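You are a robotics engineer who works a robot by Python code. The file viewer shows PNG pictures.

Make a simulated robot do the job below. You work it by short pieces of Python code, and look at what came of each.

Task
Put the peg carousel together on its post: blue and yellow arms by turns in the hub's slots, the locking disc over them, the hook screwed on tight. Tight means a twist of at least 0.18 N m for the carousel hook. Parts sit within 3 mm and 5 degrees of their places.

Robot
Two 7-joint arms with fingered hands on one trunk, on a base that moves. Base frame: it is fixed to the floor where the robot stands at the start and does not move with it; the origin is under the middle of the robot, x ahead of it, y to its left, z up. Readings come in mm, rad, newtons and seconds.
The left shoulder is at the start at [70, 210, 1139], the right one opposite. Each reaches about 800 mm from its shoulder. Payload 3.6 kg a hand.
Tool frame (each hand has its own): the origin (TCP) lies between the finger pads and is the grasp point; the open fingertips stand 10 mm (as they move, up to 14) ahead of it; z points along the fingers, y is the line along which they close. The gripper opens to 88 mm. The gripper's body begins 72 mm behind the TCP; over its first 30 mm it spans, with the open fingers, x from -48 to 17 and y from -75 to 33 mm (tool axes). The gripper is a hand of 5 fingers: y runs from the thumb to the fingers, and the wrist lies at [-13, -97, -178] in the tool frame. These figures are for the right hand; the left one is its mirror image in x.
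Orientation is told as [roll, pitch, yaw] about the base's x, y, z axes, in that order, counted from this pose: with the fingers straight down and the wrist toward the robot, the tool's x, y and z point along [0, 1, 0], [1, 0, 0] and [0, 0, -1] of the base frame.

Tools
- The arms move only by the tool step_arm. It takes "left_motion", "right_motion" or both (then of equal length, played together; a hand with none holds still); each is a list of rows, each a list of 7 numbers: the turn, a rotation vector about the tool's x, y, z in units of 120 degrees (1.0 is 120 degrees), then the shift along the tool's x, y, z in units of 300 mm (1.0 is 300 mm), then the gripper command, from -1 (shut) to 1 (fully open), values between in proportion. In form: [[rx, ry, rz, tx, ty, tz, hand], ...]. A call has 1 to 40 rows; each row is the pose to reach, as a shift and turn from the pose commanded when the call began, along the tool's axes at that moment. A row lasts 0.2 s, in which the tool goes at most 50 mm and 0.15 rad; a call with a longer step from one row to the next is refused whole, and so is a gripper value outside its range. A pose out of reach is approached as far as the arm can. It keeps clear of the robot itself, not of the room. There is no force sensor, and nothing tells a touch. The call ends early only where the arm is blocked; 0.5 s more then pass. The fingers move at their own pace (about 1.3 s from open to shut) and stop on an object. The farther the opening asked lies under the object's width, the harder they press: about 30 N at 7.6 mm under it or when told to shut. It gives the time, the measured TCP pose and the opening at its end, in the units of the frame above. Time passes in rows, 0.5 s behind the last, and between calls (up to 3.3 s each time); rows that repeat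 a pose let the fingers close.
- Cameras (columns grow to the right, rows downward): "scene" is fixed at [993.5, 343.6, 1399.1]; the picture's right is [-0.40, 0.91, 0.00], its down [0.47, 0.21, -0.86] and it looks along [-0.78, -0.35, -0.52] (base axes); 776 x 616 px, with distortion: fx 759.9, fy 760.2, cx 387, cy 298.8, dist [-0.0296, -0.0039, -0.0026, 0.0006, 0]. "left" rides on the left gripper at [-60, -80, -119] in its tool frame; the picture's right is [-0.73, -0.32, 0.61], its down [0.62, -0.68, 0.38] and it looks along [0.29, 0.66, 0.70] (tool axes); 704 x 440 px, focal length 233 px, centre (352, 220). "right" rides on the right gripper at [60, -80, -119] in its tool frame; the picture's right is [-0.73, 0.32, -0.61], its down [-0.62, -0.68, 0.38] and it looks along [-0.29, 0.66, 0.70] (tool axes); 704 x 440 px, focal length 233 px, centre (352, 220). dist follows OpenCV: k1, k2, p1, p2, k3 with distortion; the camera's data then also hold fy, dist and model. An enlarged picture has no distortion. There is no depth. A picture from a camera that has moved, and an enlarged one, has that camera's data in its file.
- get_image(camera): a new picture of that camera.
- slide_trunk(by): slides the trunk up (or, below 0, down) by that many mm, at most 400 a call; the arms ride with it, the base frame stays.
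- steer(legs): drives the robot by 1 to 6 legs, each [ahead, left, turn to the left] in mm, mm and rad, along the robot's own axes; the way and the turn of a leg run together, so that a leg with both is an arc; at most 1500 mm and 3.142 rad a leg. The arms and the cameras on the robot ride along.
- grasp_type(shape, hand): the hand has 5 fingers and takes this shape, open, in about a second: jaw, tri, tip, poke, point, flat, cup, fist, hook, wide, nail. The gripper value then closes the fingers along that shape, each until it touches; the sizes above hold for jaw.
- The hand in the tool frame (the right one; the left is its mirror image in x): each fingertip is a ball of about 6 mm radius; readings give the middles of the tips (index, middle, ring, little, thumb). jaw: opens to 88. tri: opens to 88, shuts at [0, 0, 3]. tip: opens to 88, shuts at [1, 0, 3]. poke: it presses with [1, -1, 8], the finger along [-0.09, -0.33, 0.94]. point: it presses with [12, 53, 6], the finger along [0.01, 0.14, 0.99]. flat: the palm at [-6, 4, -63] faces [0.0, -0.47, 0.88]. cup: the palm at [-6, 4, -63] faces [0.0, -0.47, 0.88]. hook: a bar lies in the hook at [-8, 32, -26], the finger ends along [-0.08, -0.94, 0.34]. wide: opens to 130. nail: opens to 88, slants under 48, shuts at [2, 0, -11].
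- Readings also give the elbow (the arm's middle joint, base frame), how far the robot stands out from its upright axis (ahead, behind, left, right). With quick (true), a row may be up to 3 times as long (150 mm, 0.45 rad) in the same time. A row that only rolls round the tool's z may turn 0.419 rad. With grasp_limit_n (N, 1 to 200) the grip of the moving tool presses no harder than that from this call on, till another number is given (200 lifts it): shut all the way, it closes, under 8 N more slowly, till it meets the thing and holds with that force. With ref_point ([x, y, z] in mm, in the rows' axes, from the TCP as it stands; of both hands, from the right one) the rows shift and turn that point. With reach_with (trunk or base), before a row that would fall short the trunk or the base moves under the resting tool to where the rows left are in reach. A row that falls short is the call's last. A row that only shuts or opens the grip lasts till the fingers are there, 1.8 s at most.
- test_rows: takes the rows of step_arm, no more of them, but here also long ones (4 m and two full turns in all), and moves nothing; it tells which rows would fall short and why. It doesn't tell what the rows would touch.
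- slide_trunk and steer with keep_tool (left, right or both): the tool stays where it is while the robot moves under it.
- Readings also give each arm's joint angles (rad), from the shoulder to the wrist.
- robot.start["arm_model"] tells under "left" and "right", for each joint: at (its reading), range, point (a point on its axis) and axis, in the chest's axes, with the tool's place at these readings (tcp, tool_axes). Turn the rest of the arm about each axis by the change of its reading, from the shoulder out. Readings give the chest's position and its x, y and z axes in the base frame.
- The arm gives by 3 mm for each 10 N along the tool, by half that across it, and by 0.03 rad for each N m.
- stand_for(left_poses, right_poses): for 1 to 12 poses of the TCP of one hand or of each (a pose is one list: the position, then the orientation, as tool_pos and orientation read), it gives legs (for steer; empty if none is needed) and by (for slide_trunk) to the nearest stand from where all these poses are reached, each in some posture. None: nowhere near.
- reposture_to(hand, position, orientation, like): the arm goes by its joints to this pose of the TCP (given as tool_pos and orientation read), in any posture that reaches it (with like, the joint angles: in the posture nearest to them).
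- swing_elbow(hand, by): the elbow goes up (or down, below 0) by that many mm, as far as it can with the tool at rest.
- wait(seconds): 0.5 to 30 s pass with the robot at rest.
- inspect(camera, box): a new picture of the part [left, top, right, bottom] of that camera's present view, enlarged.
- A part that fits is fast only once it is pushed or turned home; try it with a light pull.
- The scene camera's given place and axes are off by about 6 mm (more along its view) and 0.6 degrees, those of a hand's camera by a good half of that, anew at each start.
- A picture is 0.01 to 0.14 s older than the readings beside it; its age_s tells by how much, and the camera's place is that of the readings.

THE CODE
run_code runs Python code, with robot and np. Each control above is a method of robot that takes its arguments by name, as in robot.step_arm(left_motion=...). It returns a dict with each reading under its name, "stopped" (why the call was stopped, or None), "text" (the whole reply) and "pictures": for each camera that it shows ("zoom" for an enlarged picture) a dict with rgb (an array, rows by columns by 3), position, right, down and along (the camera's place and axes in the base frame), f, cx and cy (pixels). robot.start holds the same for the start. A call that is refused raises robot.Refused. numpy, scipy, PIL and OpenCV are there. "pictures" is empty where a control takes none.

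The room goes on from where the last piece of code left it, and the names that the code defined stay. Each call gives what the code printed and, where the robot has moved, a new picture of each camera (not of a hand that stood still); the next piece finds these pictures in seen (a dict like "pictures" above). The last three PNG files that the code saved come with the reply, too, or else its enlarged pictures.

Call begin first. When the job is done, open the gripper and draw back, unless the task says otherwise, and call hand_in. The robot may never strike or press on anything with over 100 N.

Request:
begin()

```text
The code runs in /workdir/runs/start0.
clock: 0.0
left_tool_pos: [449.1, 337.2, 1175.3]
left_orientation: [0.001, 0.002, 0.001]
left_gripper_width: 87.8
left_shape: jaw
left_fingertips: [[-4.8, 49.4, 2.1], [8.8, 50.6, 3.0], [22.7, 50.0, 0.0], [36.3, 47.4, -15.4], [0.3, -50.5, 1.8]]
left_joint angles: [0.016, 2.049, 0.41, 1.972, 1.836, -1.182, 0.592]
left_elbow: [93.6, 476.8, 1291.3]
right_tool_pos: [556.4, -116.5, 1158.5]
right_orientation: [0.0, 0.003, 0.001]
right_gripper_width: 87.7
right_shape: jaw
right_fingertips: [[4.5, 49.1, 2.0], [-9.2, 50.0, 2.9], [-22.2, 49.7, 0.3], [-36.2, 48.2, -15.5], [0.3, -50.0, 1.7]]
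right_joint angles: [2.131, 0.632, -1.688, 1.688, -1.662, 1.412, -2.075]
right_elbow: [295.3, -367.7, 1277.9]
trunk travel left (down, up): [-675.0, 265.0]
robot x, y, heading: [0.4, -4.5, -0.002]
stands out: [620.0, 267.0, 555.0, 435.0]
chest position: [1.7, 1.3, 1140.0]
chest axes: [[1.0, 0.0, -0.0023], [0.0, 1.0, -0.0007], [0.0023, 0.0007, 1.0]]
at 0 s; pictures: scene, right, left
```

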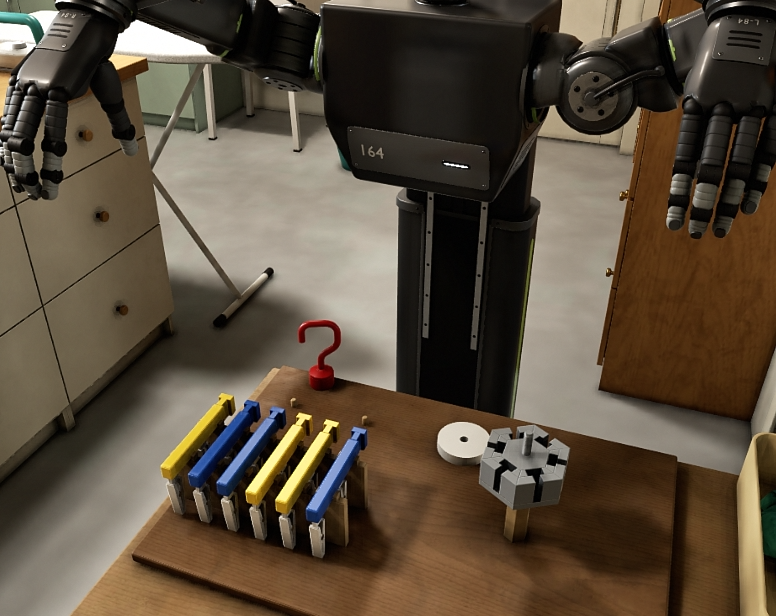

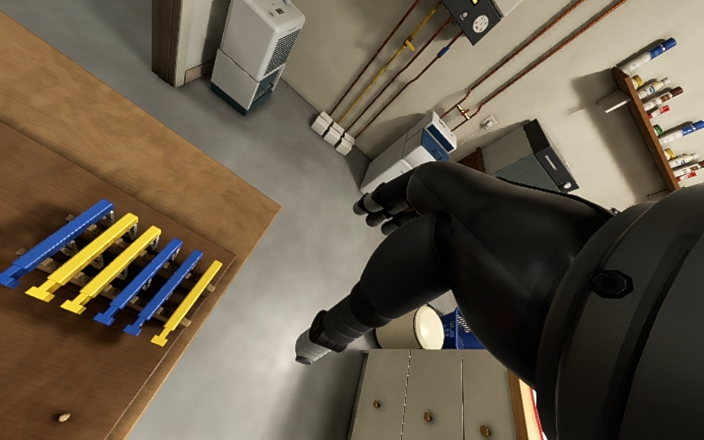

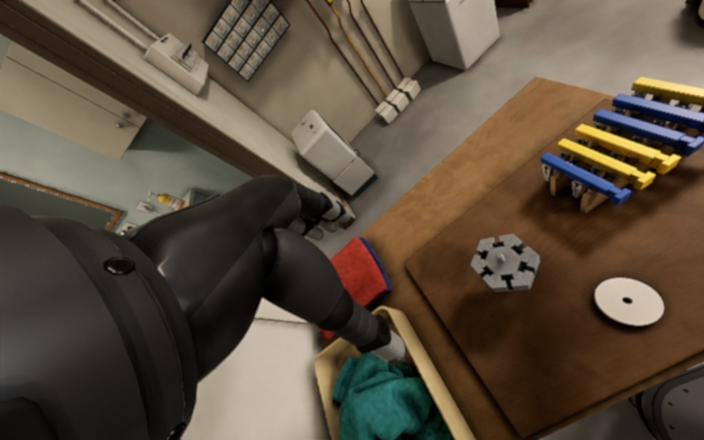

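```python
import pickle, json
from PIL import Image
print(robot.start.keys())
for k,v in robot.start['pictures'].items():
    print(k,{a:(b if a!='rgb' else b.shape) for a,b in v.items()})
print(robot.start['arm_model'])
Z={}
def zoom(cam,box,name=None):
    r=robot.inspect(camera=cam,box=box)
    p=r['pictures']['zoom']
    if name:
        Z[name]=p
        Image.fromarray(p['rgb']).save(name+'.png')
    return p
p=zoom('scene',[430,400,590,560],'hub0')
print({a:(b if a!='rgb' else b.shape) for a,b in p.items()})
p=zoom('scene',[150,370,390,570],'arms0')
p=zoom('scene',[270,305,390,435],'hook0')
```

```text
dict_keys(['stopped', 'text', 'clock', 'left_tool_pos', 'left_orientation', 'left_gripper_width', 'left_shape', 'left_fingertips', 'left_joint angles', 'left_elbow', 'right_tool_pos', 'right_orientation', 'right_gripper_width', 'right_shape', 'right_fingertips', 'right_joint angles', 'right_elbow', 'trunk travel left (down, up)', 'robot x, y, heading', 'stands out', 'chest position', 'chest axes', 'pictures', 'arm_model'])
scene {'position': array([ 993.5,  343.6, 1399.1]), 'right': array([-0.4037,  0.9149,  0.    ]), 'down': array([ 0.473 ,  0.2087, -0.856 ]), 'along': array([-0.7831, -0.3456, -0.517 ]), 'f': 759.9, 'cx': 387.0, 'cy': 298.8, 'fy': 760.2, 'dist': array([-0.0296, -0.0039, -0.0026,  0.0006,  0.    ]), 'model': 'radial', 'age_s': 0.125, 'rgb': (616, 776, 3)}
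right {'position': array([ 476. ,  -55. , 1276.1]), 'right': array([ 0.3219, -0.7271,  0.6063]), 'down': array([-0.6821, -0.6223, -0.3841]), 'along': array([ 0.6566, -0.29  , -0.6964]), 'f': 232.7, 'cx': 352.0, 'cy': 220.0, 'age_s': 0.139, 'rgb': (440, 704, 3)}
left {'position': array([ 370.4,  279.4, 1294.2]), 'right': array([-0.325 , -0.7262, -0.6058]), 'down': array([-0.6807,  0.6243, -0.3833]), 'along': array([ 0.6566,  0.2878, -0.6973]), 'f': 232.7, 'cx': 352.0, 'cy': 220.0, 'age_s': 0.123, 'rgb': (440, 704, 3)}
{'left': {'at': [0.01536, 2.04867, 0.41103, 1.97187, 1.83556, -1.18124, 0.59149], 'range': [[-1.15192, 2.96706], [-0.40143, 2.56563], [-2.56563, 2.56563], [0.03491, 2.51327], [-2.86234, 2.86234], [-1.41372, 1.41372], [-3.00197, 3.00197]], 'point': [[67.3, 141.5, 0.4], [67.3, 209.5, 0.5], [66.6, 291.1, 42.8], [91.3, 476.4, 152.5], [179.9, 450.0, 184.1], [346.5, 347.9, 216.1], [379.7, 347.9, 172.3]], 'axis': [[0.0, -1.0, -0.0007], [0.9998, 0.0, 0.0177], [0.0081, -0.8876, -0.4605], [0.4139, 0.4222, -0.8065], [-0.8412, 0.5159, -0.1616], [-0.444, -0.8299, -0.3378], [-0.6048, -0.0005, 0.7964]], 'slides': [False, False, False, False, False, False, False], 'tcp': [444.0, 335.4, 38.7], 'tool_axes': [[0.0, 1.0, 0.0007], [1.0, 0.0, 0.0038], [0.0038, 0.0007, -1.0]]}, 'right': {'at': [2.13122, 0.63233, -1.68808, 1.68686, -1.66086, 1.4118, -2.07555], 'range': [[-1.15192, 2.96706], [-0.40143, 2.56563], [-2.56563, 2.56563], [0.03491, 2.51327], [-2.86234, 2.86234], [-1.41372, 1.41372], [-3.00197, 3.00197]], 'point': [[67.3, -143.2, 0.2], [67.3, -211.1, 0.1], [130.1, -265.5, 39.7], [292.9, -369.2, 138.3], [358.9, -303.1, 166.7], [453.1, -131.9, 199.1], [486.4, -131.9, 155.3]], 'axis': [[0.0, -1.0, -0.0007], [0.5335, 0.0006, -0.8458], [0.6823, -0.5913, 0.43], [-0.4714, 0.0937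, 0.8769], [0.476, 0.8641, 0.1635], [-0.6971, 0.484, -0.529], [0.6048, 0.0007, -0.7964]], 'slides': [False, False, False, False, False, False, False], 'tcp': [550.7, -119.2, 21.6], 'tool_axes': [[0.0, 1.0, 0.0009], [1.0, 0.0, 0.0038], [0.0038, 0.0009, -1.0]]}}
{'position': array([ 993.5,  343.6, 1399.1]), 'right': array([-0.4037,  0.9149,  0.    ]), 'down': array([ 0.473 ,  0.2087, -0.856 ]), 'along': array([-0.7831, -0.3456, -0.517 ]), 'f': 2887.6, 'cx': -82.2, 'cy': -385.2, 'age_s': 0.125, 'rgb': (616, 776, 3)}
at 0 s; pictures: hub0.png, arms0.png, hook0.png
```

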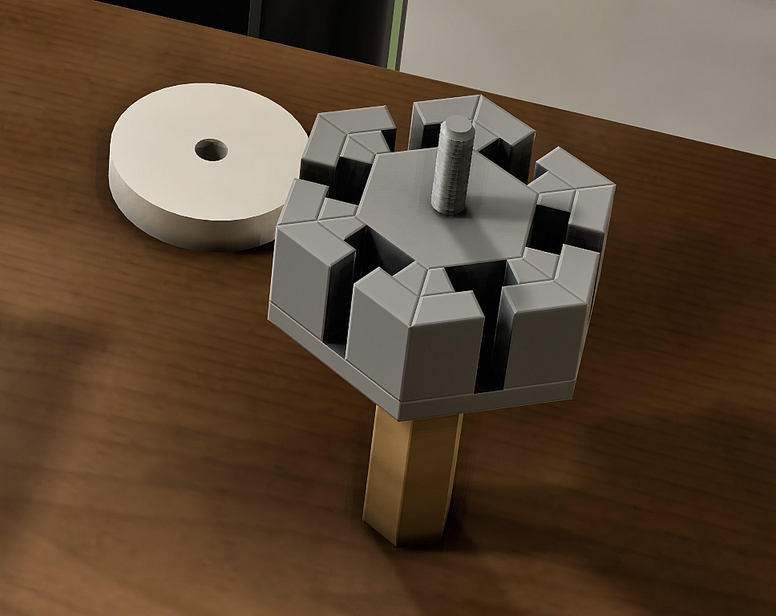

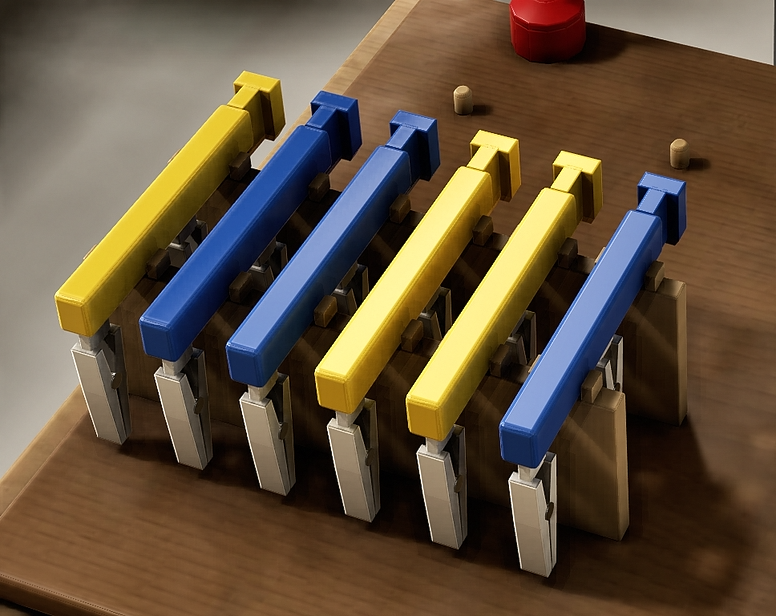

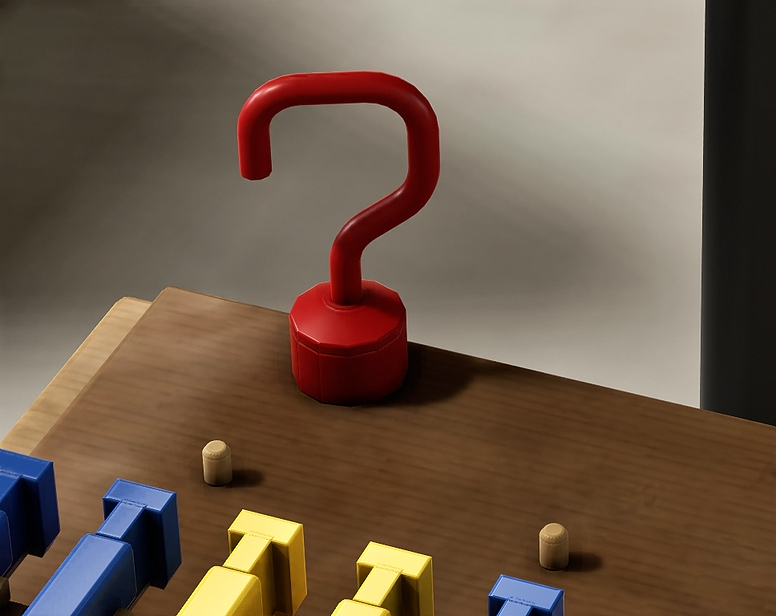

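```python
p=zoom('left',[450,215,570,305],'Lhub0')
p=zoom('left',[530,65,704,225],'Larms0')
p=zoom('right',[0,180,240,360],'Rarms0')
```

```text
at 0 s; pictures: Lhub0.png, Larms0.png, Rarms0.png
```

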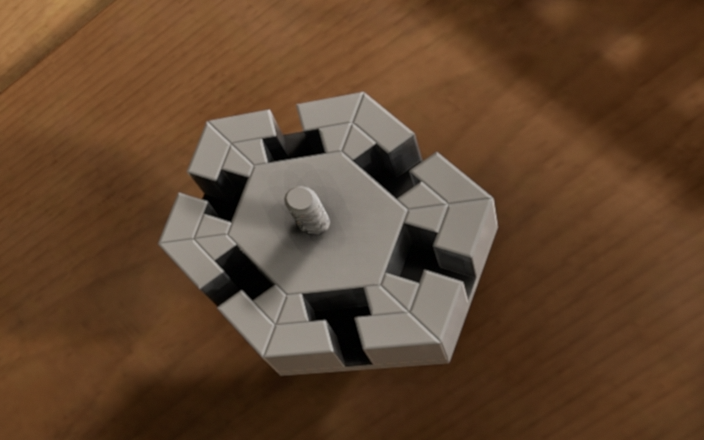

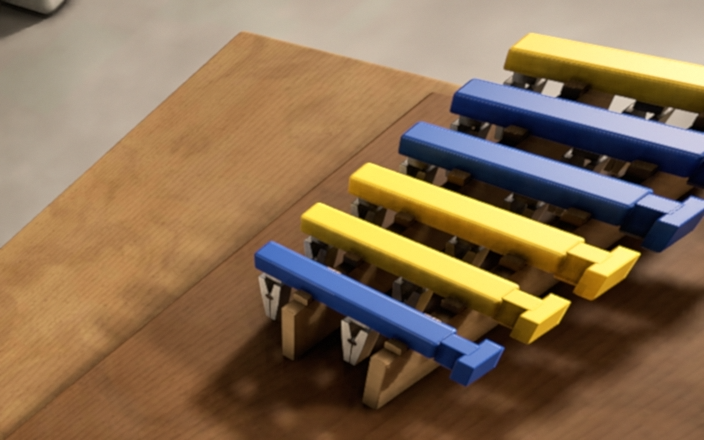

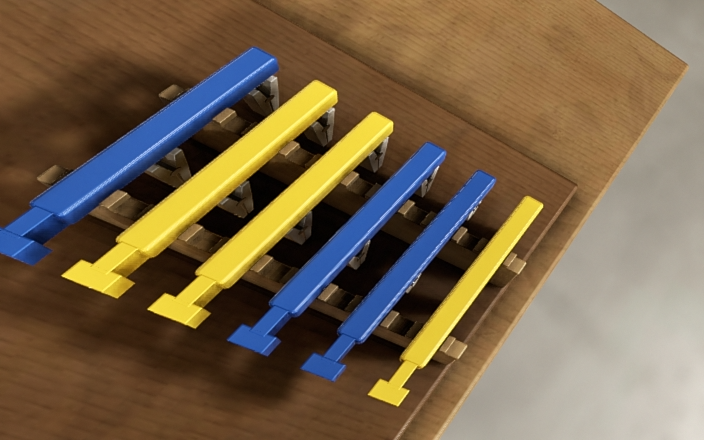

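```python
import cv2
from scipy.spatial.transform import Rotation as Rot
from scipy.optimize import least_squares
np.set_printoptions(precision=2,suppress=True,linewidth=160)
def ray(p,uv):
    u,v=uv
    if 'dist' in p and p['dist'] is not None and np.any(p['dist']):
        K=np.array([[p['f'],0,p['cx']],[0,p.get('fy',p['f']),p['cy']],[0,0,1]])
        x,y=cv2.undistortPoints(np.array([[[u,v]]],float),K,np.array(p['dist'],float))[0,0]
    else:
        x=(u-p['cx'])/p['f']; y=(v-p['cy'])/p.get('fy',p['f'])
    d=np.array(p['along'])+x*np.array(p['right'])+y*np.array(p['down'])
    return np.array(p['position'],float),d/np.linalg.norm(d)
def proj(p,X):
    X=np.atleast_2d(X)-p['position']
    x=X@p['right'];y=X@p['down'];z=X@p['along']
    x=x/z;y=y/z
    if 'dist' in p and p['dist'] is not None and np.any(p['dist']):
        k1,k2,p1,p2,k3=p['dist'];r2=x*x+y*y
        s=1+k1*r2+k2*r2**2+k3*r2**3
        x,y=x*s+2*p1*x*y+p2*(r2+2*x*x),y*s+p1*(r2+2*y*y)+2*p2*x*y
    return np.stack([p['cx']+p['f']*x,p['cy']+p.get('fy',p['f'])*y],-1)
def tri(*obs):
    A=np.zeros((3,3));b=np.zeros(3);rs=[]
    for p,uv in obs:
        o,d=ray(p,uv);M=np.eye(3)-np.outer(d,d);A+=M;b+=M@o;rs.append((o,M))
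    X=np.linalg.solve(A,b)
    return X,[round(float(np.linalg.norm(M@(X-o))),1) for o,M in rs]
def onz(p,uv,z):
    o,d=ray(p,uv);return o+d*(z-o[2])/d[2]
print('stud top',tri((Z['hub0'],(457,124)),(Z['Lhub0'],(300,198))))
print('stud base',tri((Z['hub0'],(450,206)),(Z['Lhub0'],(315,224))))
S=robot.start['pictures']
print('disc hole',tri((Z['hub0'],(210,149)),(S['left'],(627,300))))
# arm tips (far end top centre), blue nearest to hub = index 0
sc=[(520,428),(426,400),(335,375),(245,347),(158,322),(71,297)]
rr=[(264,52),(326,86),(383,116),(436,147),(485,175),(535,199)]
ll=[(262,250),(310,211),(357,171),(410,131),(461,88),(517,42)]
for a,b,c in zip(sc,rr,ll): print('tip',tri((Z['arms0'],a),(Z['Rarms0'],b),(Z['Larms0'],c)))
sc=[(662,183),(578,161),(495,139),(414,119),(335,100),(257,79)]
rr=[(20,245),(97,279),(179,311),(254,340),(324,367),(389,393)]
for a,b in zip(sc,rr): print('T',tri((Z['arms0'],a),(Z['Rarms0'],b)))
print('dowel',tri((Z['hook0'],(217,445)),(S['right'],(66,417))))
print('dowel',tri((Z['hook0'],(553,530)),(S['right'],(66,417))))
```

```text
stud top (array([474.84, 253.81, 952.09]), [2.5, 2.5])
stud base (array([474.57, 254.25, 926.83]), [2.2, 2.2])
disc hole (array([382.13, 169.88, 837.77]), [4.3, 4.3])
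tip (array([585.27,  97.35, 893.35]), [5.5, 1.4, 4.9])
tip (array([587.28,  67.22, 893.47]), [5.6, 1.4, 5.0])
tip (array([589.96,  38.  , 893.68]), [6.0, 1.4, 5.2])
tip (array([591.18,   7.8 , 893.25]), [6.8, 1.6, 5.9])
tip (array([593.35, -21.57, 893.34]), [7.4, 1.7, 6.0])
tip (array([596.19, -51.63, 893.87]), [7.7, 2.0, 6.5])
T (array([476.66,  84.81, 897.83]), [0.5, 0.5])
T (array([478.34,  56.61, 899.52]), [1.1, 1.1])
T (array([480.57,  27.17, 900.72]), [1.5, 1.5])
T (array([482.97,  -1.85, 901.52]), [2.1, 2.1])
T (array([485.34, -30.87, 901.93]), [2.5, 2.5])
T (array([487.41, -60.17, 902.99]), [3.1, 3.1])
dowel (array([398.72, -36.84, 841.17]), [1.0, 1.0])
dowel (array([368.5 ,  -2.17, 792.66]), [37.7, 37.7])
at 0 s; pictures: none, as the robot has not moved
```

```python
import time
R0=np.array([[0,1,0],[1,0,0],[0,0,-1]],float).T
def ori2R(o): return Rot.from_euler('xyz',o).as_matrix()@R0
def R2ori(R): return Rot.from_matrix(R@R0.T).as_euler('xyz')
def RY(yaw,pitch=0,roll=0): return ori2R(np.radians([roll,pitch,yaw]))
last=dict(robot.start)
grip={'left':1.0,'right':1.0}
def upd(r):
    global last
    last={**last,**{k:v for k,v in r.items() if k!='pictures'}}
    if r.get('stopped'): print('STOPPED:',r['stopped'])
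    return r
def pose(h): return np.array(last[h+'_tool_pos'],float),ori2R(last[h+'_orientation'])
def mkrow(p0,Ra,p,R,g):
    rv=Rot.from_matrix(Ra.T@R).as_rotvec()/np.radians(120)
    return [*map(float,rv),*map(float,Ra.T@(p-p0)/300),float(g)]
def path(p0,Ra,wps,g,step=40,astep=0.12):
    rows=[];pa,Rp=p0,Ra
    for p,R in wps:
        p=np.array(p,float)
        rv=Rot.from_matrix(R@Rp.T).as_rotvec()
        n=max(1,int(np.ceil(max(np.linalg.norm(p-pa)/step,np.linalg.norm(rv)/astep))))
        for i in range(1,n+1):
            rows.append(mkrow(p0,Ra,pa+(p-pa)*i/n,Rot.from_rotvec(rv*i/n).as_matrix()@Rp,g))
        pa,Rp=p,R
    return rows
def show(h):
    print(h,np.array(last[h+'_tool_pos']),np.degrees(last[h+'_orientation']),'w',last[h+'_gripper_width'],'q',np.array(last[h+'_joint angles']),'el',np.array(last[h+'_elbow']),'t',last['clock'])
def test(h,wps,step=400,astep=1.0):
    p0,Ra=pose(h)
    r=robot.test_rows(**{h+'_motion':path(p0,Ra,wps,grip[h],step,astep)})
    return r
r=test('right',[((530,60,950),RY(0)),((530,60,950),RY(95))])
print(r)
for h in ['left','right']:
    for yaw in range(-180,180,30):
        r=robot.stand_for(**{h+'_poses':[[474,254,960,0,0,float(np.radians(yaw))]]})
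        print(h,yaw,r['text'][:200].replace('\n',' | '))
```

```text
{'stopped': None, 'text': 'right hand would fall short: row 3 (row 3: joint 7 at its end (1 is at the shoulder); short by 0.0 mm and 0.559 rad; another posture of the arm reaches the last pose; with reach_with the robot looks for a place from which the rows are in reach)\nright fingertips at the last pose, as now bent (base frame): [[520.0, 107.0, 948.0], [534.0, 109.0, 947.0], [548.0, 110.0, 950.0], [561.0, 109.0, 966.0], [534.0, 8.0, 949.0]]', 'right hand would fall short': 'row 3 (row 3: joint 7 at its end (1 is at the shoulder); short by 0.0 mm and 0.559 rad; another posture of the arm reaches the last pose; with reach_with the robot looks for a place from which the rows are in reach)', 'right fingertips at the last pose, as now bent (base frame)': [[520.0, 107.0, 948.0], [534.0, 109.0, 947.0], [548.0, 110.0, 950.0], [561.0, 109.0, 966.0], [534.0, 8.0, 949.0]], 'pictures': {}}
left -180 legs: [[0.0, 0.0, -0.262]] | by: 0.0
left -150 legs: [[0.0, 0.0, -0.262]] | by: 0.0
left -120 legs: [] | by: 0.0
left -90 legs: [] | by: 0.0
left -60 legs: [] | by: 0.0
left -30 legs: [] | by: 0.0
left 0 legs: [] | by: 0.0
left 30 legs: [] | by: 0.0
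left 60 legs: [] | by: 0.0
left 90 legs: [] | by: 100.0
left 120 legs: [[0.0, 0.0, -0.262]] | by: 0.0
left 150 legs: [[0.0, 0.0, -0.262]] | by: 0.0
right -180 legs: [[75.0, 150.0, 0.0], [0.0, 0.0, 0.262]] | by: 0.0
right -150 legs: [[75.0, 150.0, 0.0], [0.0, 0.0, 0.524]] | by: 0.0
right -120 legs: [[75.0, 150.0, 0.0], [0.0, 0.0, 0.524]] | by: 0.0
right -90 legs: [[0.0, 300.0, 0.0]] | by: 0.0
right -60 legs: [[0.0, 225.0, 0.0]] | by: 0.0
right -30 legs: [[0.0, 150.0, 0.0]] | by: 0.0
right 0 legs: [[75.0, 75.0, 0.0]] | by: 0.0
right 30 legs: [[0.0, 75.0, 0.0]] | by: 0.0
right 60 legs: [[0.0, 75.0, 0.0]] | by: 0.0
right 90 legs: [[75.0, 75.0, 0.0]] | by: 0.0
right 120 legs: [[75.0, 150.0, 0.0]] | by: 0.0
right 150 legs: [[75.0, 150.0, 0.0], [0.0, 0.0, 0.262]] | by: 0.0
at 0 s; pictures: scene
```

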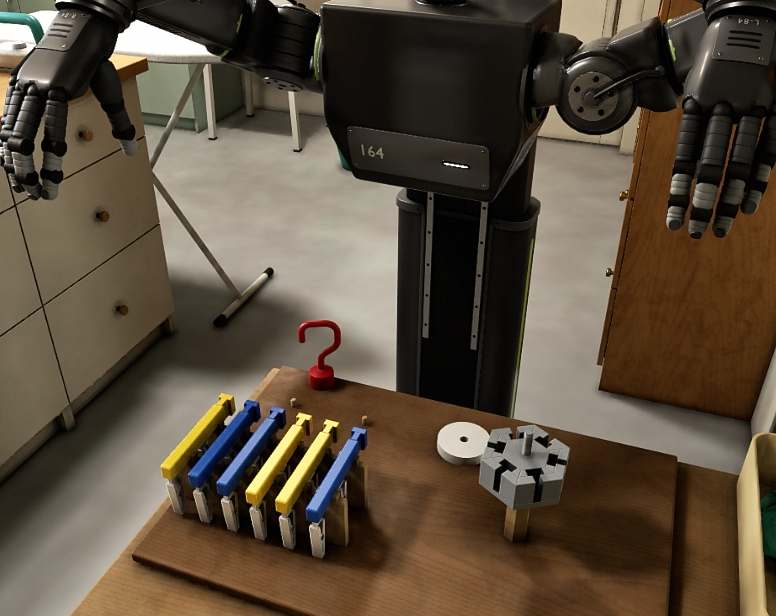

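```python
AM=robot.start['arm_model']
def fk(h,q,full=False):
    m=AM[h];R=np.eye(3);t=np.zeros(3);pts=[];axs=[]
    for i in range(7):
        a=np.array(m['axis'][i],float);a/=np.linalg.norm(a);c=np.array(m['point'][i],float)
        pts.append(R@c+t);axs.append(R@a)
        th=q[i]-m['at'][i]
        K=np.array([[0,-a[2],a[1]],[a[2],0,-a[0]],[-a[1],a[0],0]])
        Ri=np.eye(3)+np.sin(th)*K+(1-np.cos(th))*K@K
        t=R@(c-Ri@c)+t;R=R@Ri
    p=R@np.array(m['tcp'])+t;Rt=R@np.array(m['tool_axes']).T
    if full: return p,Rt,np.array(pts),np.array(axs)
    return p,Rt
def ik(h,p,R,q0,chest=(1.7,1.3,1140),n=80):
    rg=np.array(AM[h]['range']);q=np.array(q0,float);p=np.array(p,float)-chest
    mid=rg.mean(1);half=(rg[:,1]-rg[:,0])/2
    for it in range(n):
        pp,RR,pts,axs=fk(h,q,True)
        e=np.r_[(p-pp)/300,Rot.from_matrix(R@RR.T).as_rotvec()]
        J=np.vstack([np.cross(axs,pp-pts).T/300,axs.T])
        Jp=J.T@np.linalg.inv(J@J.T+1e-3*np.eye(6))
        s=(q-mid)/half
        dq=Jp@e+(np.eye(7)-Jp@J)@(-0.3*s**7/half)*(it<n-10)
        dq*=min(1,0.4/max(1e-9,np.abs(dq).max()))
        q=np.clip(q+dq,rg[:,0]+.01,rg[:,1]-.01)
    pp,RR=fk(h,q)
    err=np.linalg.norm(p-pp)+300*np.linalg.norm(Rot.from_matrix(R@RR.T).as_rotvec())
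    return q,err,np.min(np.minimum(q-rg[:,0],rg[:,1]-q))
rng=np.random.default_rng(0)
def iks(h,p,R,chest=(1.7,1.3,1140),N=8):
    rg=np.array(AM[h]['range']);out=[]
    for i in range(N):
        q,e,m=ik(h,p,R,rng.uniform(rg[:,0],rg[:,1])*0.8,chest,n=50)
        if e<3: out.append((m,q))
    out.sort(key=lambda x:-x[0]);return out
# hub orientation
hz=927
cs=[(411,326),(277,226),(320,113),(480,95),(615,184),(592,305)]
for c in cs:
    X=onz(Z['hub0'],c,hz);print(X)
Xs=np.array([onz(Z['hub0'],c,hz) for c in cs]);c0=Xs.mean(0);print(c0,np.linalg.norm(Xs-c0,axis=1),np.degrees(np.arctan2(*(Xs-c0)[:,[1,0]].T)))
t=time.time()
for h in ['left','right']:
  for dz in [0,130,260]:
    s=''
    for yaw in range(-180,180,30):
        o=iks(h,(474,254,930),RY(yaw),(1.7,1.3,1140+dz),N=5)
        s+=f'{yaw}:{o[0][0]:.2f} ' if o else f'{yaw}:--- '
    print(h,'hub',dz,s)
    s=''
    for yaw in [-85,95]:
      for P in [(520,90,890),(530,-55,890)]:
        o=iks(h,P,RY(yaw),(1.7,1.3,1140+dz),N=5)
        s+=f'{yaw}{P}:{o[0][0]:.2f} ' if o else f'{yaw}{P}:--- '
    print(h,'rack',dz,s)
print(time.time()-t)
```

```text
[516.39 254.13 927.  ]
[497.72 216.74 927.  ]
[455.32 214.22 927.  ]
[432.84 248.54 927.  ]
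[451.45 286.07 927.  ]
[493.47 289.88 927.  ]
[474.53 251.6  927.  ] [41.93 41.87 42.03 41.81 41.49 42.71] [   3.46  -56.37 -117.2  -175.8   123.8    63.69]
left hub 0 -180:--- -150:--- -120:0.14 -90:0.34 -60:0.40 -30:0.40 0:0.28 30:0.12 60:0.02 90:0.01 120:--- 150:--- 
left rack 0 -85(520, 90, 890):0.63 -85(530, -55, 890):0.61 95(520, 90, 890):--- 95(530, -55, 890):--- 
left hub 130 -180:0.01 -150:0.03 -120:0.16 -90:0.47 -60:0.04 -30:0.55 0:0.28 30:0.14 60:--- 90:0.03 120:0.01 150:--- 
left rack 130 -85(520, 90, 890):0.40 -85(530, -55, 890):0.40 95(520, 90, 890):0.03 95(530, -55, 890):--- 
left hub 260 -180:--- -150:0.03 -120:0.28 -90:0.49 -60:0.22 -30:0.38 0:0.58 30:0.15 60:0.09 90:0.13 120:0.02 150:0.02 
left rack 260 -85(520, 90, 890):0.38 -85(530, -55, 890):0.30 95(520, 90, 890):0.02 95(530, -55, 890):--- 
right hub 0 -180:--- -150:--- -120:--- -90:--- -60:--- -30:--- 0:--- 30:0.11 60:0.20 90:0.15 120:--- 150:--- 
right rack 0 -85(520, 90, 890):--- -85(530, -55, 890):0.02 95(520, 90, 890):0.54 95(530, -55, 890):0.32 
right hub 130 -180:--- -150:--- -120:--- -90:--- -60:--- -30:--- 0:--- 30:0.08 60:0.15 90:0.07 120:--- 150:--- 
right rack 130 -85(520, 90, 890):--- -85(530, -55, 890):0.03 95(520, 90, 890):0.42 95(530, -55, 890):0.56 
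right hub 260 -180:--- -150:--- -120:--- -90:--- -60:--- -30:--- 0:--- 30:--- 60:--- 90:--- 120:--- 150:--- 
right rack 260 -85(520, 90, 890):--- -85(530, -55, 890):--- 95(520, 90, 890):--- 95(530, -55, 890):0.54 
8.942202806472778
at 0 s; pictures: none, as the robot has not moved
```

```python
from scipy.optimize import minimize
def best(h,p,R,chest,head=0,N=6,q0s=None):
    rg=np.array(AM[h]['range']);Rz=Rot.from_euler('z',head,degrees=True).as_matrix()
    pl=Rz.T@(np.array(p,float)-chest);Rl=Rz.T@R;out=[]
    def ce(x):
        pp,RR=fk(h,x[:7]);return np.r_[(pl-pp)/300,Rot.from_matrix(Rl@RR.T).as_rotvec()]
    A=np.vstack([np.c_[np.eye(7),-np.ones(7)],np.c_[-np.eye(7),-np.ones(7)]]);b=np.r_[-rg[:,0],rg[:,1]]
    for i in range(N if q0s is None else len(q0s)):
        q,e,m=ik(h,pl,Rl,rng.uniform(rg[:,0],rg[:,1])*0.8 if q0s is None else q0s[i],(0,0,0),n=25)
        r=minimize(lambda x:-x[7],np.r_[q,0],jac=lambda x:-np.eye(8)[7],method='SLSQP',constraints=[{'type':'eq','fun':ce},{'type':'ineq','fun':lambda x:A@x+b,'jac':lambda x:A}],options={'maxiter':40,'ftol':1e-4})
        if np.abs(ce(r.x)).max()<3e-3: out.append((r.x[7],r.x[:7]))
    out.sort(key=lambda x:-x[0]);return out
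HC=np.array([474.5,252.5,0])
def slotp(phi,r=80,z=925): return np.array([HC[0]+r*np.cos(np.radians(phi)),HC[1]+r*np.sin(np.radians(phi)),z])
t=time.time()
for ch in [(0,0,1270),(0,0,1400),(60,0,1400),(0,150,1400),(60,150,1400)]:
    s=f'{ch} L: '
    for phi in [-86.5,-26.5,33.5,93.5,153.5,-146.5]:
        o=best('left',slotp(phi),RY(phi-90),np.array(ch),N=4);s+=f'{phi}:{o[0][0]:.2f} ' if o else f'{phi}:-- '
    s+=' R: '
    for phi in [-26.5,-86.5,-146.5]:
        o=best('right',slotp(phi),RY(phi+90),np.array(ch),N=4);s+=f'{phi}:{o[0][0]:.2f} ' if o else f'{phi}:-- '
    print(s,round(time.time()-t))
print('cabinet',onz(S['scene'],(600,392),0),onz(S['scene'],(740,440),0),'drawers',onz(S['scene'],(175,335),0),onz(S['scene'],(68,430),0))
print('board',[onz(S['scene'],uv,826) for uv in [(283,367),(677,456),(135,556)]])
```

```text
(0, 0, 1270) L: -86.5:-0.04 -26.5:0.15 33.5:0.75 93.5:0.51 153.5:-0.06 -146.5:0.07  R: -26.5:0.12 -86.5:0.18 -146.5:-0.43  1
(0, 0, 1400) L: -86.5:-0.03 -26.5:-- 33.5:0.83 93.5:0.81 153.5:0.16 -146.5:0.13  R: -26.5:-- -86.5:0.12 -146.5:--  4
(60, 0, 1400) L: -86.5:0.19 -26.5:0.36 33.5:0.94 93.5:0.66 153.5:0.17 -146.5:-0.22  R: -26.5:0.06 -86.5:0.15 -146.5:--  6
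(0, 150, 1400) L: -86.5:-- -26.5:-- 33.5:0.95 93.5:-0.06 153.5:0.03 -146.5:0.08  R: -26.5:0.49 -86.5:0.30 -146.5:0.02  9
(60, 150, 1400) L: -86.5:0.14 -26.5:0.02 33.5:0.15 93.5:0.36 153.5:0.04 -146.5:-0.36  R: -26.5:0.64 -86.5:0.19 -146.5:-0.13  10
cabinet [-890.67  202.71    0.  ] [-829.42  595.4     0.  ] drawers [ -629.63 -1139.68     0.  ] [ -118.69 -1118.53     0.  ]
board [array([332.33, -92.76, 826.  ]), array([301.88, 384.17, 826.  ]), array([649.46, -67.25, 826.  ])]
at 0 s; pictures: none, as the robot has not moved
```

```python
t=time.time()
for z in [1300,1400]:
  for xy in [(0,-150),(0,0),(70,-150),(70,0),(70,150),(0,300),(70,300),(70,450)]:
    ch=np.array([*xy,z]);s=f'{ch} L: '
    for phi in [-86.5,153.5,-146.5]:
        o=best('left',slotp(phi),RY(phi-90),ch,N=12);s+=f'{phi}:{o[0][0]:.2f} ' if o else f'{phi}:-- '
    s+=' R: '
    for phi in [-86.5,-146.5]:
        o=best('right',slotp(phi),RY(phi+90),ch,N=12);s+=f'{phi}:{o[0][0]:.2f} ' if o else f'{phi}:-- '
    print(s,round(time.time()-t))
```

```text
[   0 -150 1300] L: -86.5:-0.00 153.5:0.18 -146.5:0.04  R: -86.5:-- -146.5:--  6
[   0    0 1300] L: -86.5:0.03 153.5:0.03 -146.5:-0.20  R: -86.5:0.18 -146.5:-0.39  8
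[  70 -150 1300] L: -86.5:0.15 153.5:0.18 -146.5:-0.02  R: -86.5:-- -146.5:--  13
[  70    0 1300] L: -86.5:0.17 153.5:-0.01 -146.5:0.10  R: -86.5:0.12 -146.5:-0.33  14
[  70  150 1300] L: -86.5:0.19 153.5:0.02 -146.5:0.15  R: -86.5:0.23 -146.5:-0.05  17
[   0  300 1300] L: -86.5:-- 153.5:0.10 -146.5:-0.18  R: -86.5:0.40 -146.5:0.10  20
[  70  300 1300] L: -86.5:-0.06 153.5:-0.10 -146.5:-0.60  R: -86.5:0.25 -146.5:0.08  22
[  70  450 1300] L: -86.5:-- 153.5:-0.38 -146.5:--  R: -86.5:0.33 -146.5:-0.00  28
[   0 -150 1400] L: -86.5:-0.13 153.5:0.33 -146.5:-0.02  R: -86.5:-- -146.5:--  33
[   0    0 1400] L: -86.5:-0.03 153.5:0.16 -146.5:0.13  R: -86.5:0.12 -146.5:--  37
[  70 -150 1400] L: -86.5:0.18 153.5:0.28 -146.5:0.13  R: -86.5:-- -146.5:--  42
[  70    0 1400] L: -86.5:0.21 153.5:0.17 -146.5:0.13  R: -86.5:0.16 -146.5:--  45
[  70  150 1400] L: -86.5:0.17 153.5:0.05 -146.5:0.13  R: -86.5:0.28 -146.5:-0.02  47
[   0  300 1400] L: -86.5:-- 153.5:0.08 -146.5:--  R: -86.5:0.49 -146.5:0.07  53
[  70  300 1400] L: -86.5:-- 153.5:0.05 -146.5:-0.12  R: -86.5:0.36 -146.5:0.05  56
[  70  450 1400] L: -86.5:-- 153.5:-0.24 -146.5:--  R: -86.5:0.61 -146.5:0.18  62
at 0 s; pictures: none, as the robot has not moved
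```

```python
p=zoom('left',[560,340,704,440],'Lbase')
for uv in [(640,400),(704,372),(660,440)]:
    print(uv,[onz(S['left'],uv,z) for z in (0,200,300)])
print('table edge',onz(S['left'],(560,432),815),onz(S['left'],(700,368),815))
for ch,hd in [((0,0,1400),-15),((0,0,1400),-20),((30,0,1400),-12),((0,0,1350),-20)]:
    ch=np.array(ch);s=f'{ch} {hd} L: '
    for phi in [-86.5,-26.5,33.5,93.5,153.5,-146.5]:
        o=best('left',slotp(phi),RY(phi-90),ch,hd,N=16);s+=f'{phi}:{o[0][0]:.2f} ' if o else f'{phi}:-- '
    for P in [(520,90,890),(530,-55,890)]:
        o=best('left',P,RY(-85),ch,hd,N=8);s+=f'rack:{o[0][0]:.2f} ' if o else f'rack:-- '
    print(s)
```

```text
(640, 400) [array([168.37, 184.34,   0.  ]), array([199.59, 199.03, 200.  ]), array([215.2 , 206.38, 300.  ])]
(704, 372) [array([176.24,  -0.34,   0.  ]), array([206.24,  42.89, 200.  ]), array([221.25,  64.5 , 300.  ])]
(660, 440) [array([ 80.4 , 221.58,   0.  ]), array([125.22, 230.52, 200.  ]), array([147.63, 234.98, 300.  ])]
table edge [293.74 342.   815.  ] [302.33 175.32 815.  ]
[   0    0 1400] -15 L: -86.5:0.18 -26.5:0.30 33.5:0.95 93.5:0.72 153.5:0.16 -146.5:0.15 rack:0.89 rack:0.84 
[   0    0 1400] -20 L: -86.5:0.22 -26.5:0.35 33.5:0.99 93.5:0.70 153.5:0.16 -146.5:0.16 rack:0.93 rack:0.94 
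[  30    0 1400] -12 L: -86.5:0.22 -26.5:0.39 33.5:0.99 93.5:0.66 153.5:0.16 -146.5:0.15 rack:0.91 rack:0.83 
[   0    0 1350] -20 L: -86.5:0.18 -26.5:0.36 33.5:0.97 93.5:0.55 153.5:0.07 -146.5:0.10 rack:0.91 rack:0.91
at 0 s; pictures: Lbase.png
```

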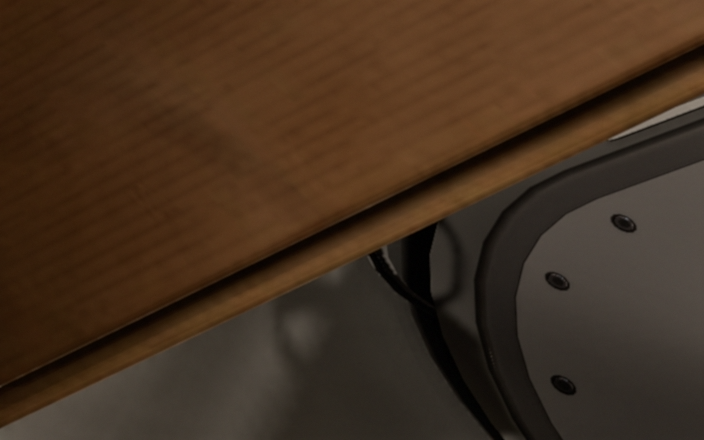

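```python
def repost(h,p,R,like=None):
    kw=dict(hand=h,position=[float(x) for x in p],orientation=[float(x) for x in R2ori(R)])
    if like is not None: kw['like']=[float(x) for x in like]
    r=upd(robot.reposture_to(**kw));show(h);return r
o=best('right',(330,-450,1080),RY(80),np.array([1.7,1.3,1140]),N=10)
for m,q in o[:5]: print(round(m,2),q,fk('right',q,True)[2][3])
r=repost('right',(330,-450,1080),RY(80),o[0][1])
print(r['text'])
```

```text
0.06 [ 0.02  2.46 -0.63  1.69  0.01  1.35  1.09] [  85.51 -418.82  227.14]
0.02 [ 0.24  2.22 -0.53  1.69  2.84 -1.39 -1.76] [  49.23 -464.77  174.29]
0.02 [ 0.24  2.22 -0.53  1.69  2.84 -1.39 -1.76] [  49.23 -464.77  174.29]
0.02 [2.95 0.48 2.37 1.69 0.31 1.4  0.8 ] [ 137.09 -369.94  254.85]
0.02 [2.95 0.48 2.37 1.69 0.31 1.4  0.8 ] [ 137.09 -369.94  254.85]
right [ 329.4 -450.6 1079.8] [-0.06 -0.17 80.1 ] w 87.6 q [ 0.06  2.43 -0.63  1.7  -0.02  1.36  1.12] el [  79.6 -422.5 1360.7] t 4.3
clock: 4.3
left_tool_pos: [449.3, 335.2, 1175.5]
left_orientation: [0.001, 0.002, 0.001]
left_gripper_width: 87.8
left_shape: jaw
left_fingertips: [[-4.8, 49.4, 2.1], [8.8, 50.6, 3.0], [22.7, 50.0, 0.0], [36.3, 47.4, -15.4], [0.3, -50.5, 1.8]]
left_joint angles: [0.009, 2.051, 0.414, 1.967, 1.836, -1.18, 0.59]
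left_elbow: [94.8, 476.8, 1291.9]
right_tool_pos: [329.4, -450.6, 1079.8]
right_orientation: [-0.001, -0.003, 1.398]
right_gripper_width: 87.6
right_shape: jaw
right_fingertips: [[4.5, 49.1, 2.0], [-9.2, 50.0, 2.9], [-22.2, 49.7, 0.3], [-36.2, 48.2, -15.5], [0.3, -50.0, 1.7]]
right_joint angles: [0.058, 2.431, -0.628, 1.696, -0.023, 1.356, 1.117]
right_elbow: [79.6, -422.5, 1360.7]
trunk travel left (down, up): [-675.0, 265.0]
robot x, y, heading: [0.4, -4.5, -0.002]
stands out: [514.0, 267.0, 554.0, 611.0]
chest position: [1.9, -1.1, 1139.4]
chest axes: [[1.0, 0.0, -0.0014], [0.0, 1.0, 0.0002], [0.0014, -0.0002, 1.0]]
at 4 s; pictures: scene, right
```

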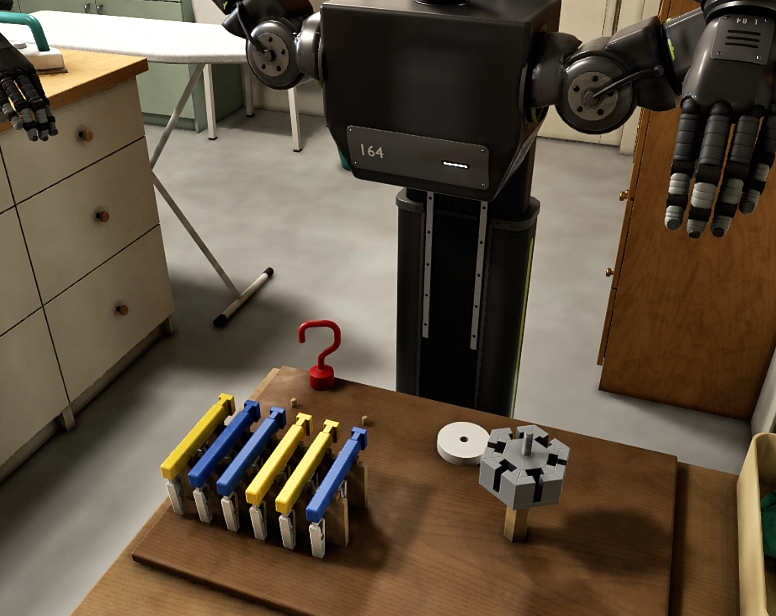

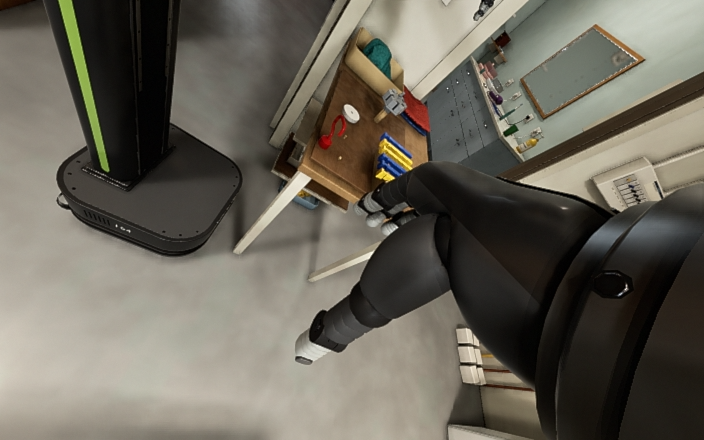

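```python
p=zoom('right',[40,60,400,290],'Rbase')
q=seen['right']
print('leg',onz(q,(238,252),0),onz(q,(312,279),0))
for uv in [(243,180),(225,210),(200,245),(175,250),(225,152),(60,175)]: print(uv,onz(q,uv,150),onz(q,uv,200))
```

```text
leg [360.64 -62.81   0.  ] [782.4 -26.2   0. ]
(243, 180) [203.12 218.58 150.  ] [205.66 183.45 200.  ]
(225, 210) [212.96  28.69 150.  ] [215.03   2.61 200.  ]
(200, 245) [ 210.38 -158.02  150.  ] [ 212.57 -175.19  200.  ]
(175, 250) [ 150.62 -212.41  150.  ] [ 155.67 -226.99  200.  ]
(225, 152) [ 66.3  308.14 150.  ] [ 75.36 268.73 200.  ]
(60, 175) [-245.47 -133.46  150.  ] [-221.54 -151.8   200.  ]
at 4 s; pictures: Rbase.png
```

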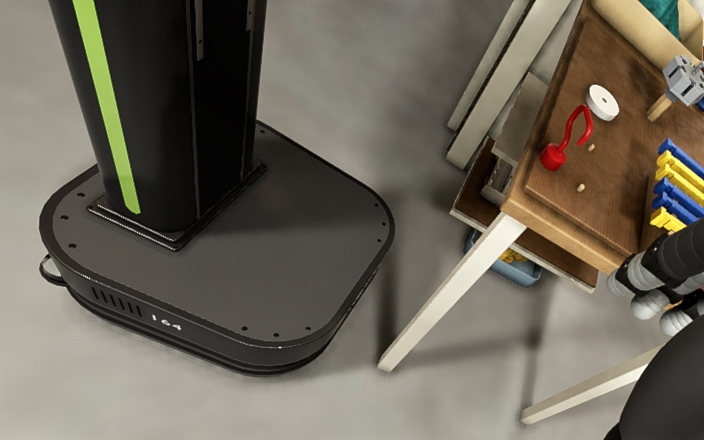

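```python
def gray(p): return cv2.cvtColor(p['rgb'],cv2.COLOR_RGB2GRAY).astype(np.float32)
def shift(a,b,box):
    l,t,r,bt=box
    A=gray(a)[t:bt,l:r];B=gray(b)[t:bt,l:r]
    W=np.eye(2,3,dtype=np.float32)
    cc,W=cv2.findTransformECC(A,B,W,cv2.MOTION_TRANSLATION,(3,100,1e-6),None,1)
    return W[:,2],round(cc,3)
print('left hand',shift(S['scene'],seen['scene'],(670,150,770,230)),'chest',shift(S['scene'],seen['scene'],(350,130,480,180)),'hub',shift(S['scene'],seen['scene'],(480,425,570,505)))
l1=robot.get_image(camera='left')['pictures']['left']
print(l1['position'],S['left']['position'],l1['along'],S['left']['along'])
print('hub in left cam',shift(S['left'],l1,(465,230,545,295)))
print(proj(S['left'],[474.5,253,927]),proj(l1,[474.5,253,927]))
for i in range(3):
    r=upd(robot.wait(seconds=0.5));print(r['left_tool_pos'],r['left_orientation'],r['right_tool_pos'],r['chest position'])
```

```text
left hand (array([-1.63, -0.58], dtype=float32), 0.986) chest (array([-0.44, -0.55], dtype=float32), 0.93) hub (array([ 0.01, -0.02], dtype=float32), 0.99)
[ 370.2  278.7 1295.6] [ 370.4  279.4 1294.2] [ 0.65  0.29 -0.7 ] [ 0.66  0.29 -0.7 ]
hub in left cam (array([-0.75,  0.25], dtype=float32), 0.978)
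[[504.63 259.23]] [[504.03 259.23]]
[449.4, 335.2, 1175.5] [0.001, 0.002, 0.001] [329.3, -450.3, 1080.2] [2.0, -1.1, 1139.4]
[449.4, 335.2, 1175.5] [0.001, 0.002, 0.001] [329.3, -450.3, 1080.2] [2.0, -1.1, 1139.4]
[449.4, 335.2, 1175.5] [0.001, 0.002, 0.001] [329.3, -450.3, 1080.1] [2.0, -1.1, 1139.4]
at 6 s; pictures: scene
```

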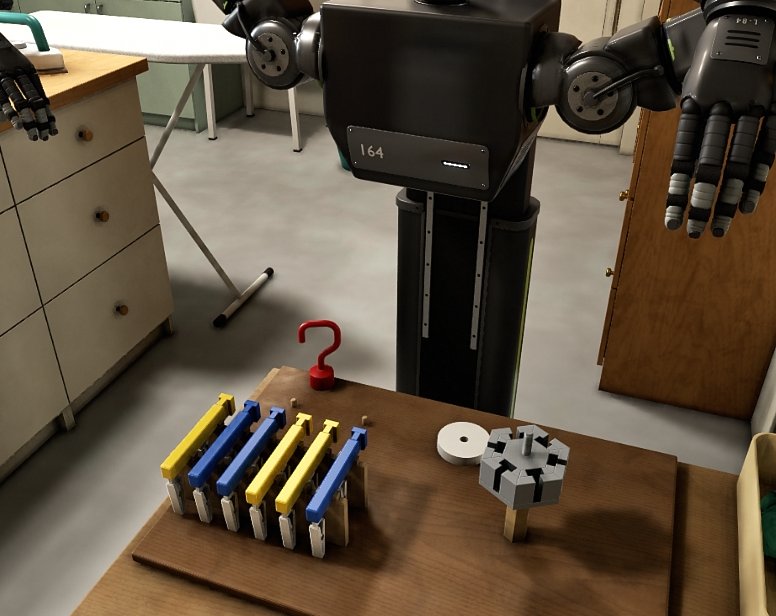

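```python
r=upd(robot.slide_trunk(by=255))
r=upd(robot.steer(legs=[[20,0,0],[0,0,-0.262]]))
print(r['text'])
```

```text
clock: 12.1
left_tool_pos: [540.6, 208.5, 1430.2]
left_orientation: [-0.001, 0.002, -0.262]
left_gripper_width: 87.8
left_shape: jaw
left_fingertips: [[-4.8, 49.4, 2.1], [8.8, 50.6, 3.0], [22.7, 50.0, 0.0], [36.3, 47.4, -15.4], [0.3, -50.5, 1.8]]
left_joint angles: [0.012, 2.054, 0.414, 1.967, 1.841, -1.18, 0.588]
left_elbow: [235.8, 434.9, 1546.5]
right_tool_pos: [221.1, -519.9, 1336.0]
right_orientation: [-0.001, -0.003, 1.137]
right_gripper_width: 87.6
right_shape: jaw
right_fingertips: [[4.5, 49.1, 2.0], [-9.2, 50.0, 2.9], [-22.2, 49.7, 0.3], [-36.2, 48.2, -15.5], [0.3, -50.0, 1.7]]
right_joint angles: [0.056, 2.44, -0.63, 1.696, -0.016, 1.358, 1.112]
right_elbow: [-12.3, -428.1, 1615.8]
trunk travel left (down, up): [-929.0, 11.0]
robot x, y, heading: [17.9, -2.1, -0.261]
stands out: [513.0, 267.0, 554.0, 610.0]
chest position: [20.2, -0.5, 1393.9]
chest axes: [[0.966, -0.2587, -0.0009], [0.2587, 0.966, 0.0], [0.0008, -0.0002, 1.0]]
at 12 s; pictures: scene, right, left
```

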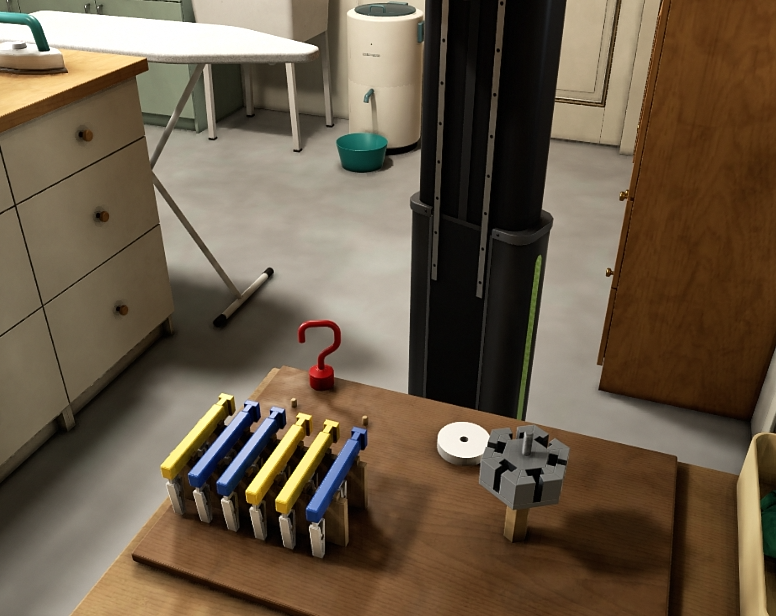

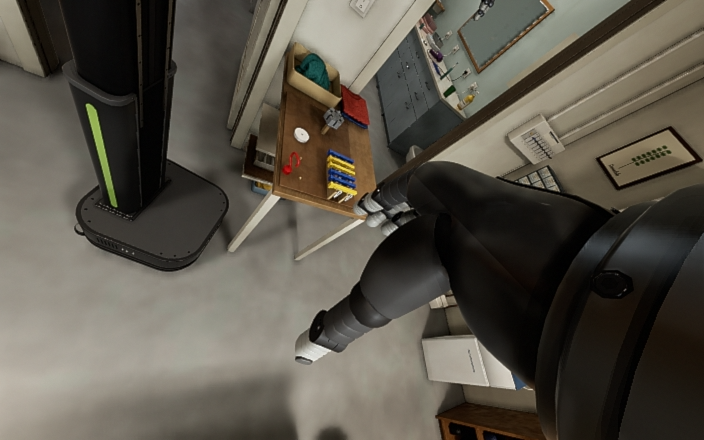

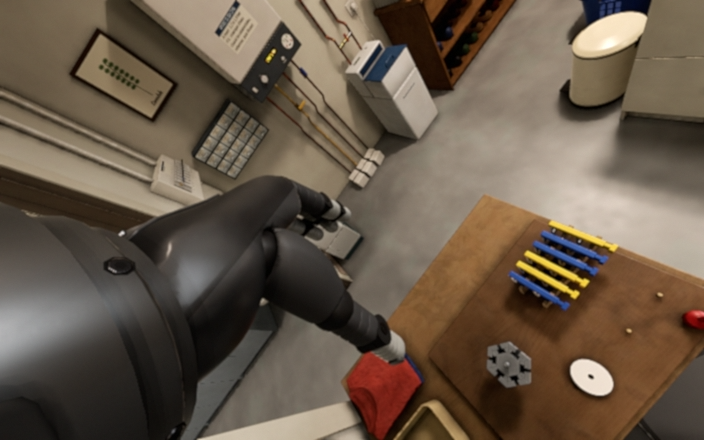

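```python
q=seen['right']
print('door frame',onz(Z['Rbase'],(455,165),0),onz(Z['Rbase'],(450,128),0),onz(q,(235,147),0))
print('table far-left',onz(q,(282,80),815),onz(q,(370,125),815))
def CH(): return np.array(last['chest position'])
def HD(): 
    a=last['chest axes'][0];return np.degrees(np.arctan2(a[1],a[0]))
def elb(h,q): return Rot.from_euler('z',HD(),degrees=True).apply(fk(h,q,True)[2][3])+CH()
def lst(h,p,R,N=24,mn=0.03):
    o=best(h,p,R,CH(),HD(),N=N);keep=[]
    for m,q in o:
        if m>mn and all(np.abs(q-k[1]).max()>0.5 for k in keep): keep.append((m,q))
    return keep
for name,p,R in [('rack',(520,90,890),RY(-85))]+[(phi,slotp(phi),RY(phi-90)) for phi in [-86.5,-26.5,33.5,93.5,153.5,-146.5]]:
    print(name)
    for m,q in lst('left',p,R,40): print('  ',round(m,2),q,elb('left',q))
```

```text
door frame [230.86 684.97   0.  ] [150.35 824.65   0.  ] [223.85 686.42  -0.  ]
table far-left [265.5  430.46 815.  ] [769.76 520.87 815.  ]
rack
   0.92 [ 0.89  0.85 -1.64  1.34 -1.14  0.49  1.91] [ 361.12  345.   1253.07]
   0.9 [ 0.86  0.86 -1.59  1.34  1.96 -0.51 -1.21] [ 357.46  346.15 1248.75]
   0.16 [ 1.32 -0.24  2.41  1.34 -1.07 -1.22 -2.73] [ 403.48   56.88 1300.18]
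   0.16 [ 1.32 -0.24  2.41  1.34  2.07  1.22  0.41] [ 403.47   56.84 1300.2 ]
   0.06 [ 1.37  0.66 -2.51  1.34 -2.81 -0.31 -2.25] [ 419.61  289.58 1321.41]
-86.5
   0.22 [ 1.37  0.64 -2.35  1.2  -0.85  1.19  0.54] [ 423.63  280.41 1324.39]
   0.22 [ 1.37  0.64 -2.35  1.2   2.29 -1.19 -2.6 ] [ 423.66  280.33 1324.38]
   0.15 [ 1.4  -0.22  2.41  1.2   0.99  1.26 -0.42] [ 413.16   62.92 1322.47]
   0.15 [ 1.4  -0.21  2.41  1.2  -2.15 -1.26  2.72] [ 413.19   62.99 1322.46]
-26.5
   0.38 [ 1.24  0.83 -2.18  0.96 -0.44  1.03  0.91] [ 394.23  334.   1307.21]
   0.34 [ 1.14  0.87 -1.96  0.96  2.52 -1.07 -2.15] [ 384.01  342.81 1294.41]
   0.06 [1.37 0.17 2.51 0.96 1.35 1.35 0.23] [ 435.83  174.92 1311.15]
   0.06 [ 1.37  0.17  2.51  0.96 -1.79 -1.36 -2.91] [ 435.82  175.01 1311.12]
33.5
   1.0 [ 0.79  1.26 -1.57  1.35 -0.67  0.42  1.69] [ 296.45  435.23 1308.59]
   0.84 [ 0.28  1.19 -0.85  1.35  2.02 -0.57 -1.2 ] [ 264.79  437.43 1271.12]
   0.14 [1.38 0.23 2.43 1.35 2.04 1.28 0.5 ] [ 437.6   195.41 1317.92]
   0.14 [ 1.38  0.23  2.43  1.35 -1.1  -1.28 -2.64] [ 437.6   195.49 1317.93]
   0.05 [ 1.43  1.13 -2.51  1.35 -2.81 -0.37 -2.16] [ 345.41  409.38 1351.1 ]
93.5
   0.65 [ 0.88  1.44 -1.91  1.86 -0.13 -0.62  2.  ] [ 261.5   462.75 1343.81]
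   0.65 [ 0.31  1.44 -1.29  1.86 -0.07 -0.61  1.86] [ 244.38  467.44 1332.63]
   0.65 [-0.5   1.26 -0.3   1.86  0.12 -0.61  1.42] [ 190.15  470.12 1290.77]
   0.61 [-0.54  0.65  0.23  1.86  0.42 -0.8   0.45] [  93.59  394.31 1173.54]
   0.19 [ 1.28 -0.04  2.37  1.86 -0.28 -1.22 -2.15] [ 420.01  116.63 1286.92]
   0.15 [-0.5   0.53  0.3   1.86 -2.71  0.85 -2.85] [  85.33  368.43 1153.27]
   0.13 [-0.28  0.1   0.62  1.86 -2.74  1.06  2.88] [  94.2   247.42 1096.23]
   0.06 [1.39 0.09 2.51 1.86 2.8  1.16 0.8 ] [ 435.93  151.11 1317.95]
153.5
   0.15 [-0.29 -0.25  0.44  2.05  2.55  1.26 -2.23] [  63.93  138.16 1099.31]
   0.15 [-0.29 -0.25  0.44  2.05 -0.59 -1.26  0.91] [  64.    138.1  1099.31]
   0.05 [ 1.35  1.02 -2.52  2.05 -2.61  1.36 -0.18] [ 365.21  385.25 1334.43]
   0.05 [ 1.35  1.03 -2.5   2.05  0.53 -1.37  2.96] [ 363.84  386.5  1333.5 ]
-146.5
   0.15 [ 1.42  0.69 -2.42  1.73 -1.62  1.27  0.36] [ 420.78  295.28 1335.74]
   0.15 [ 1.42  0.69 -2.42  1.73  1.52 -1.27 -2.78] [ 420.81  295.2  1335.74]
at 12 s; pictures: none, as the robot has not moved
```

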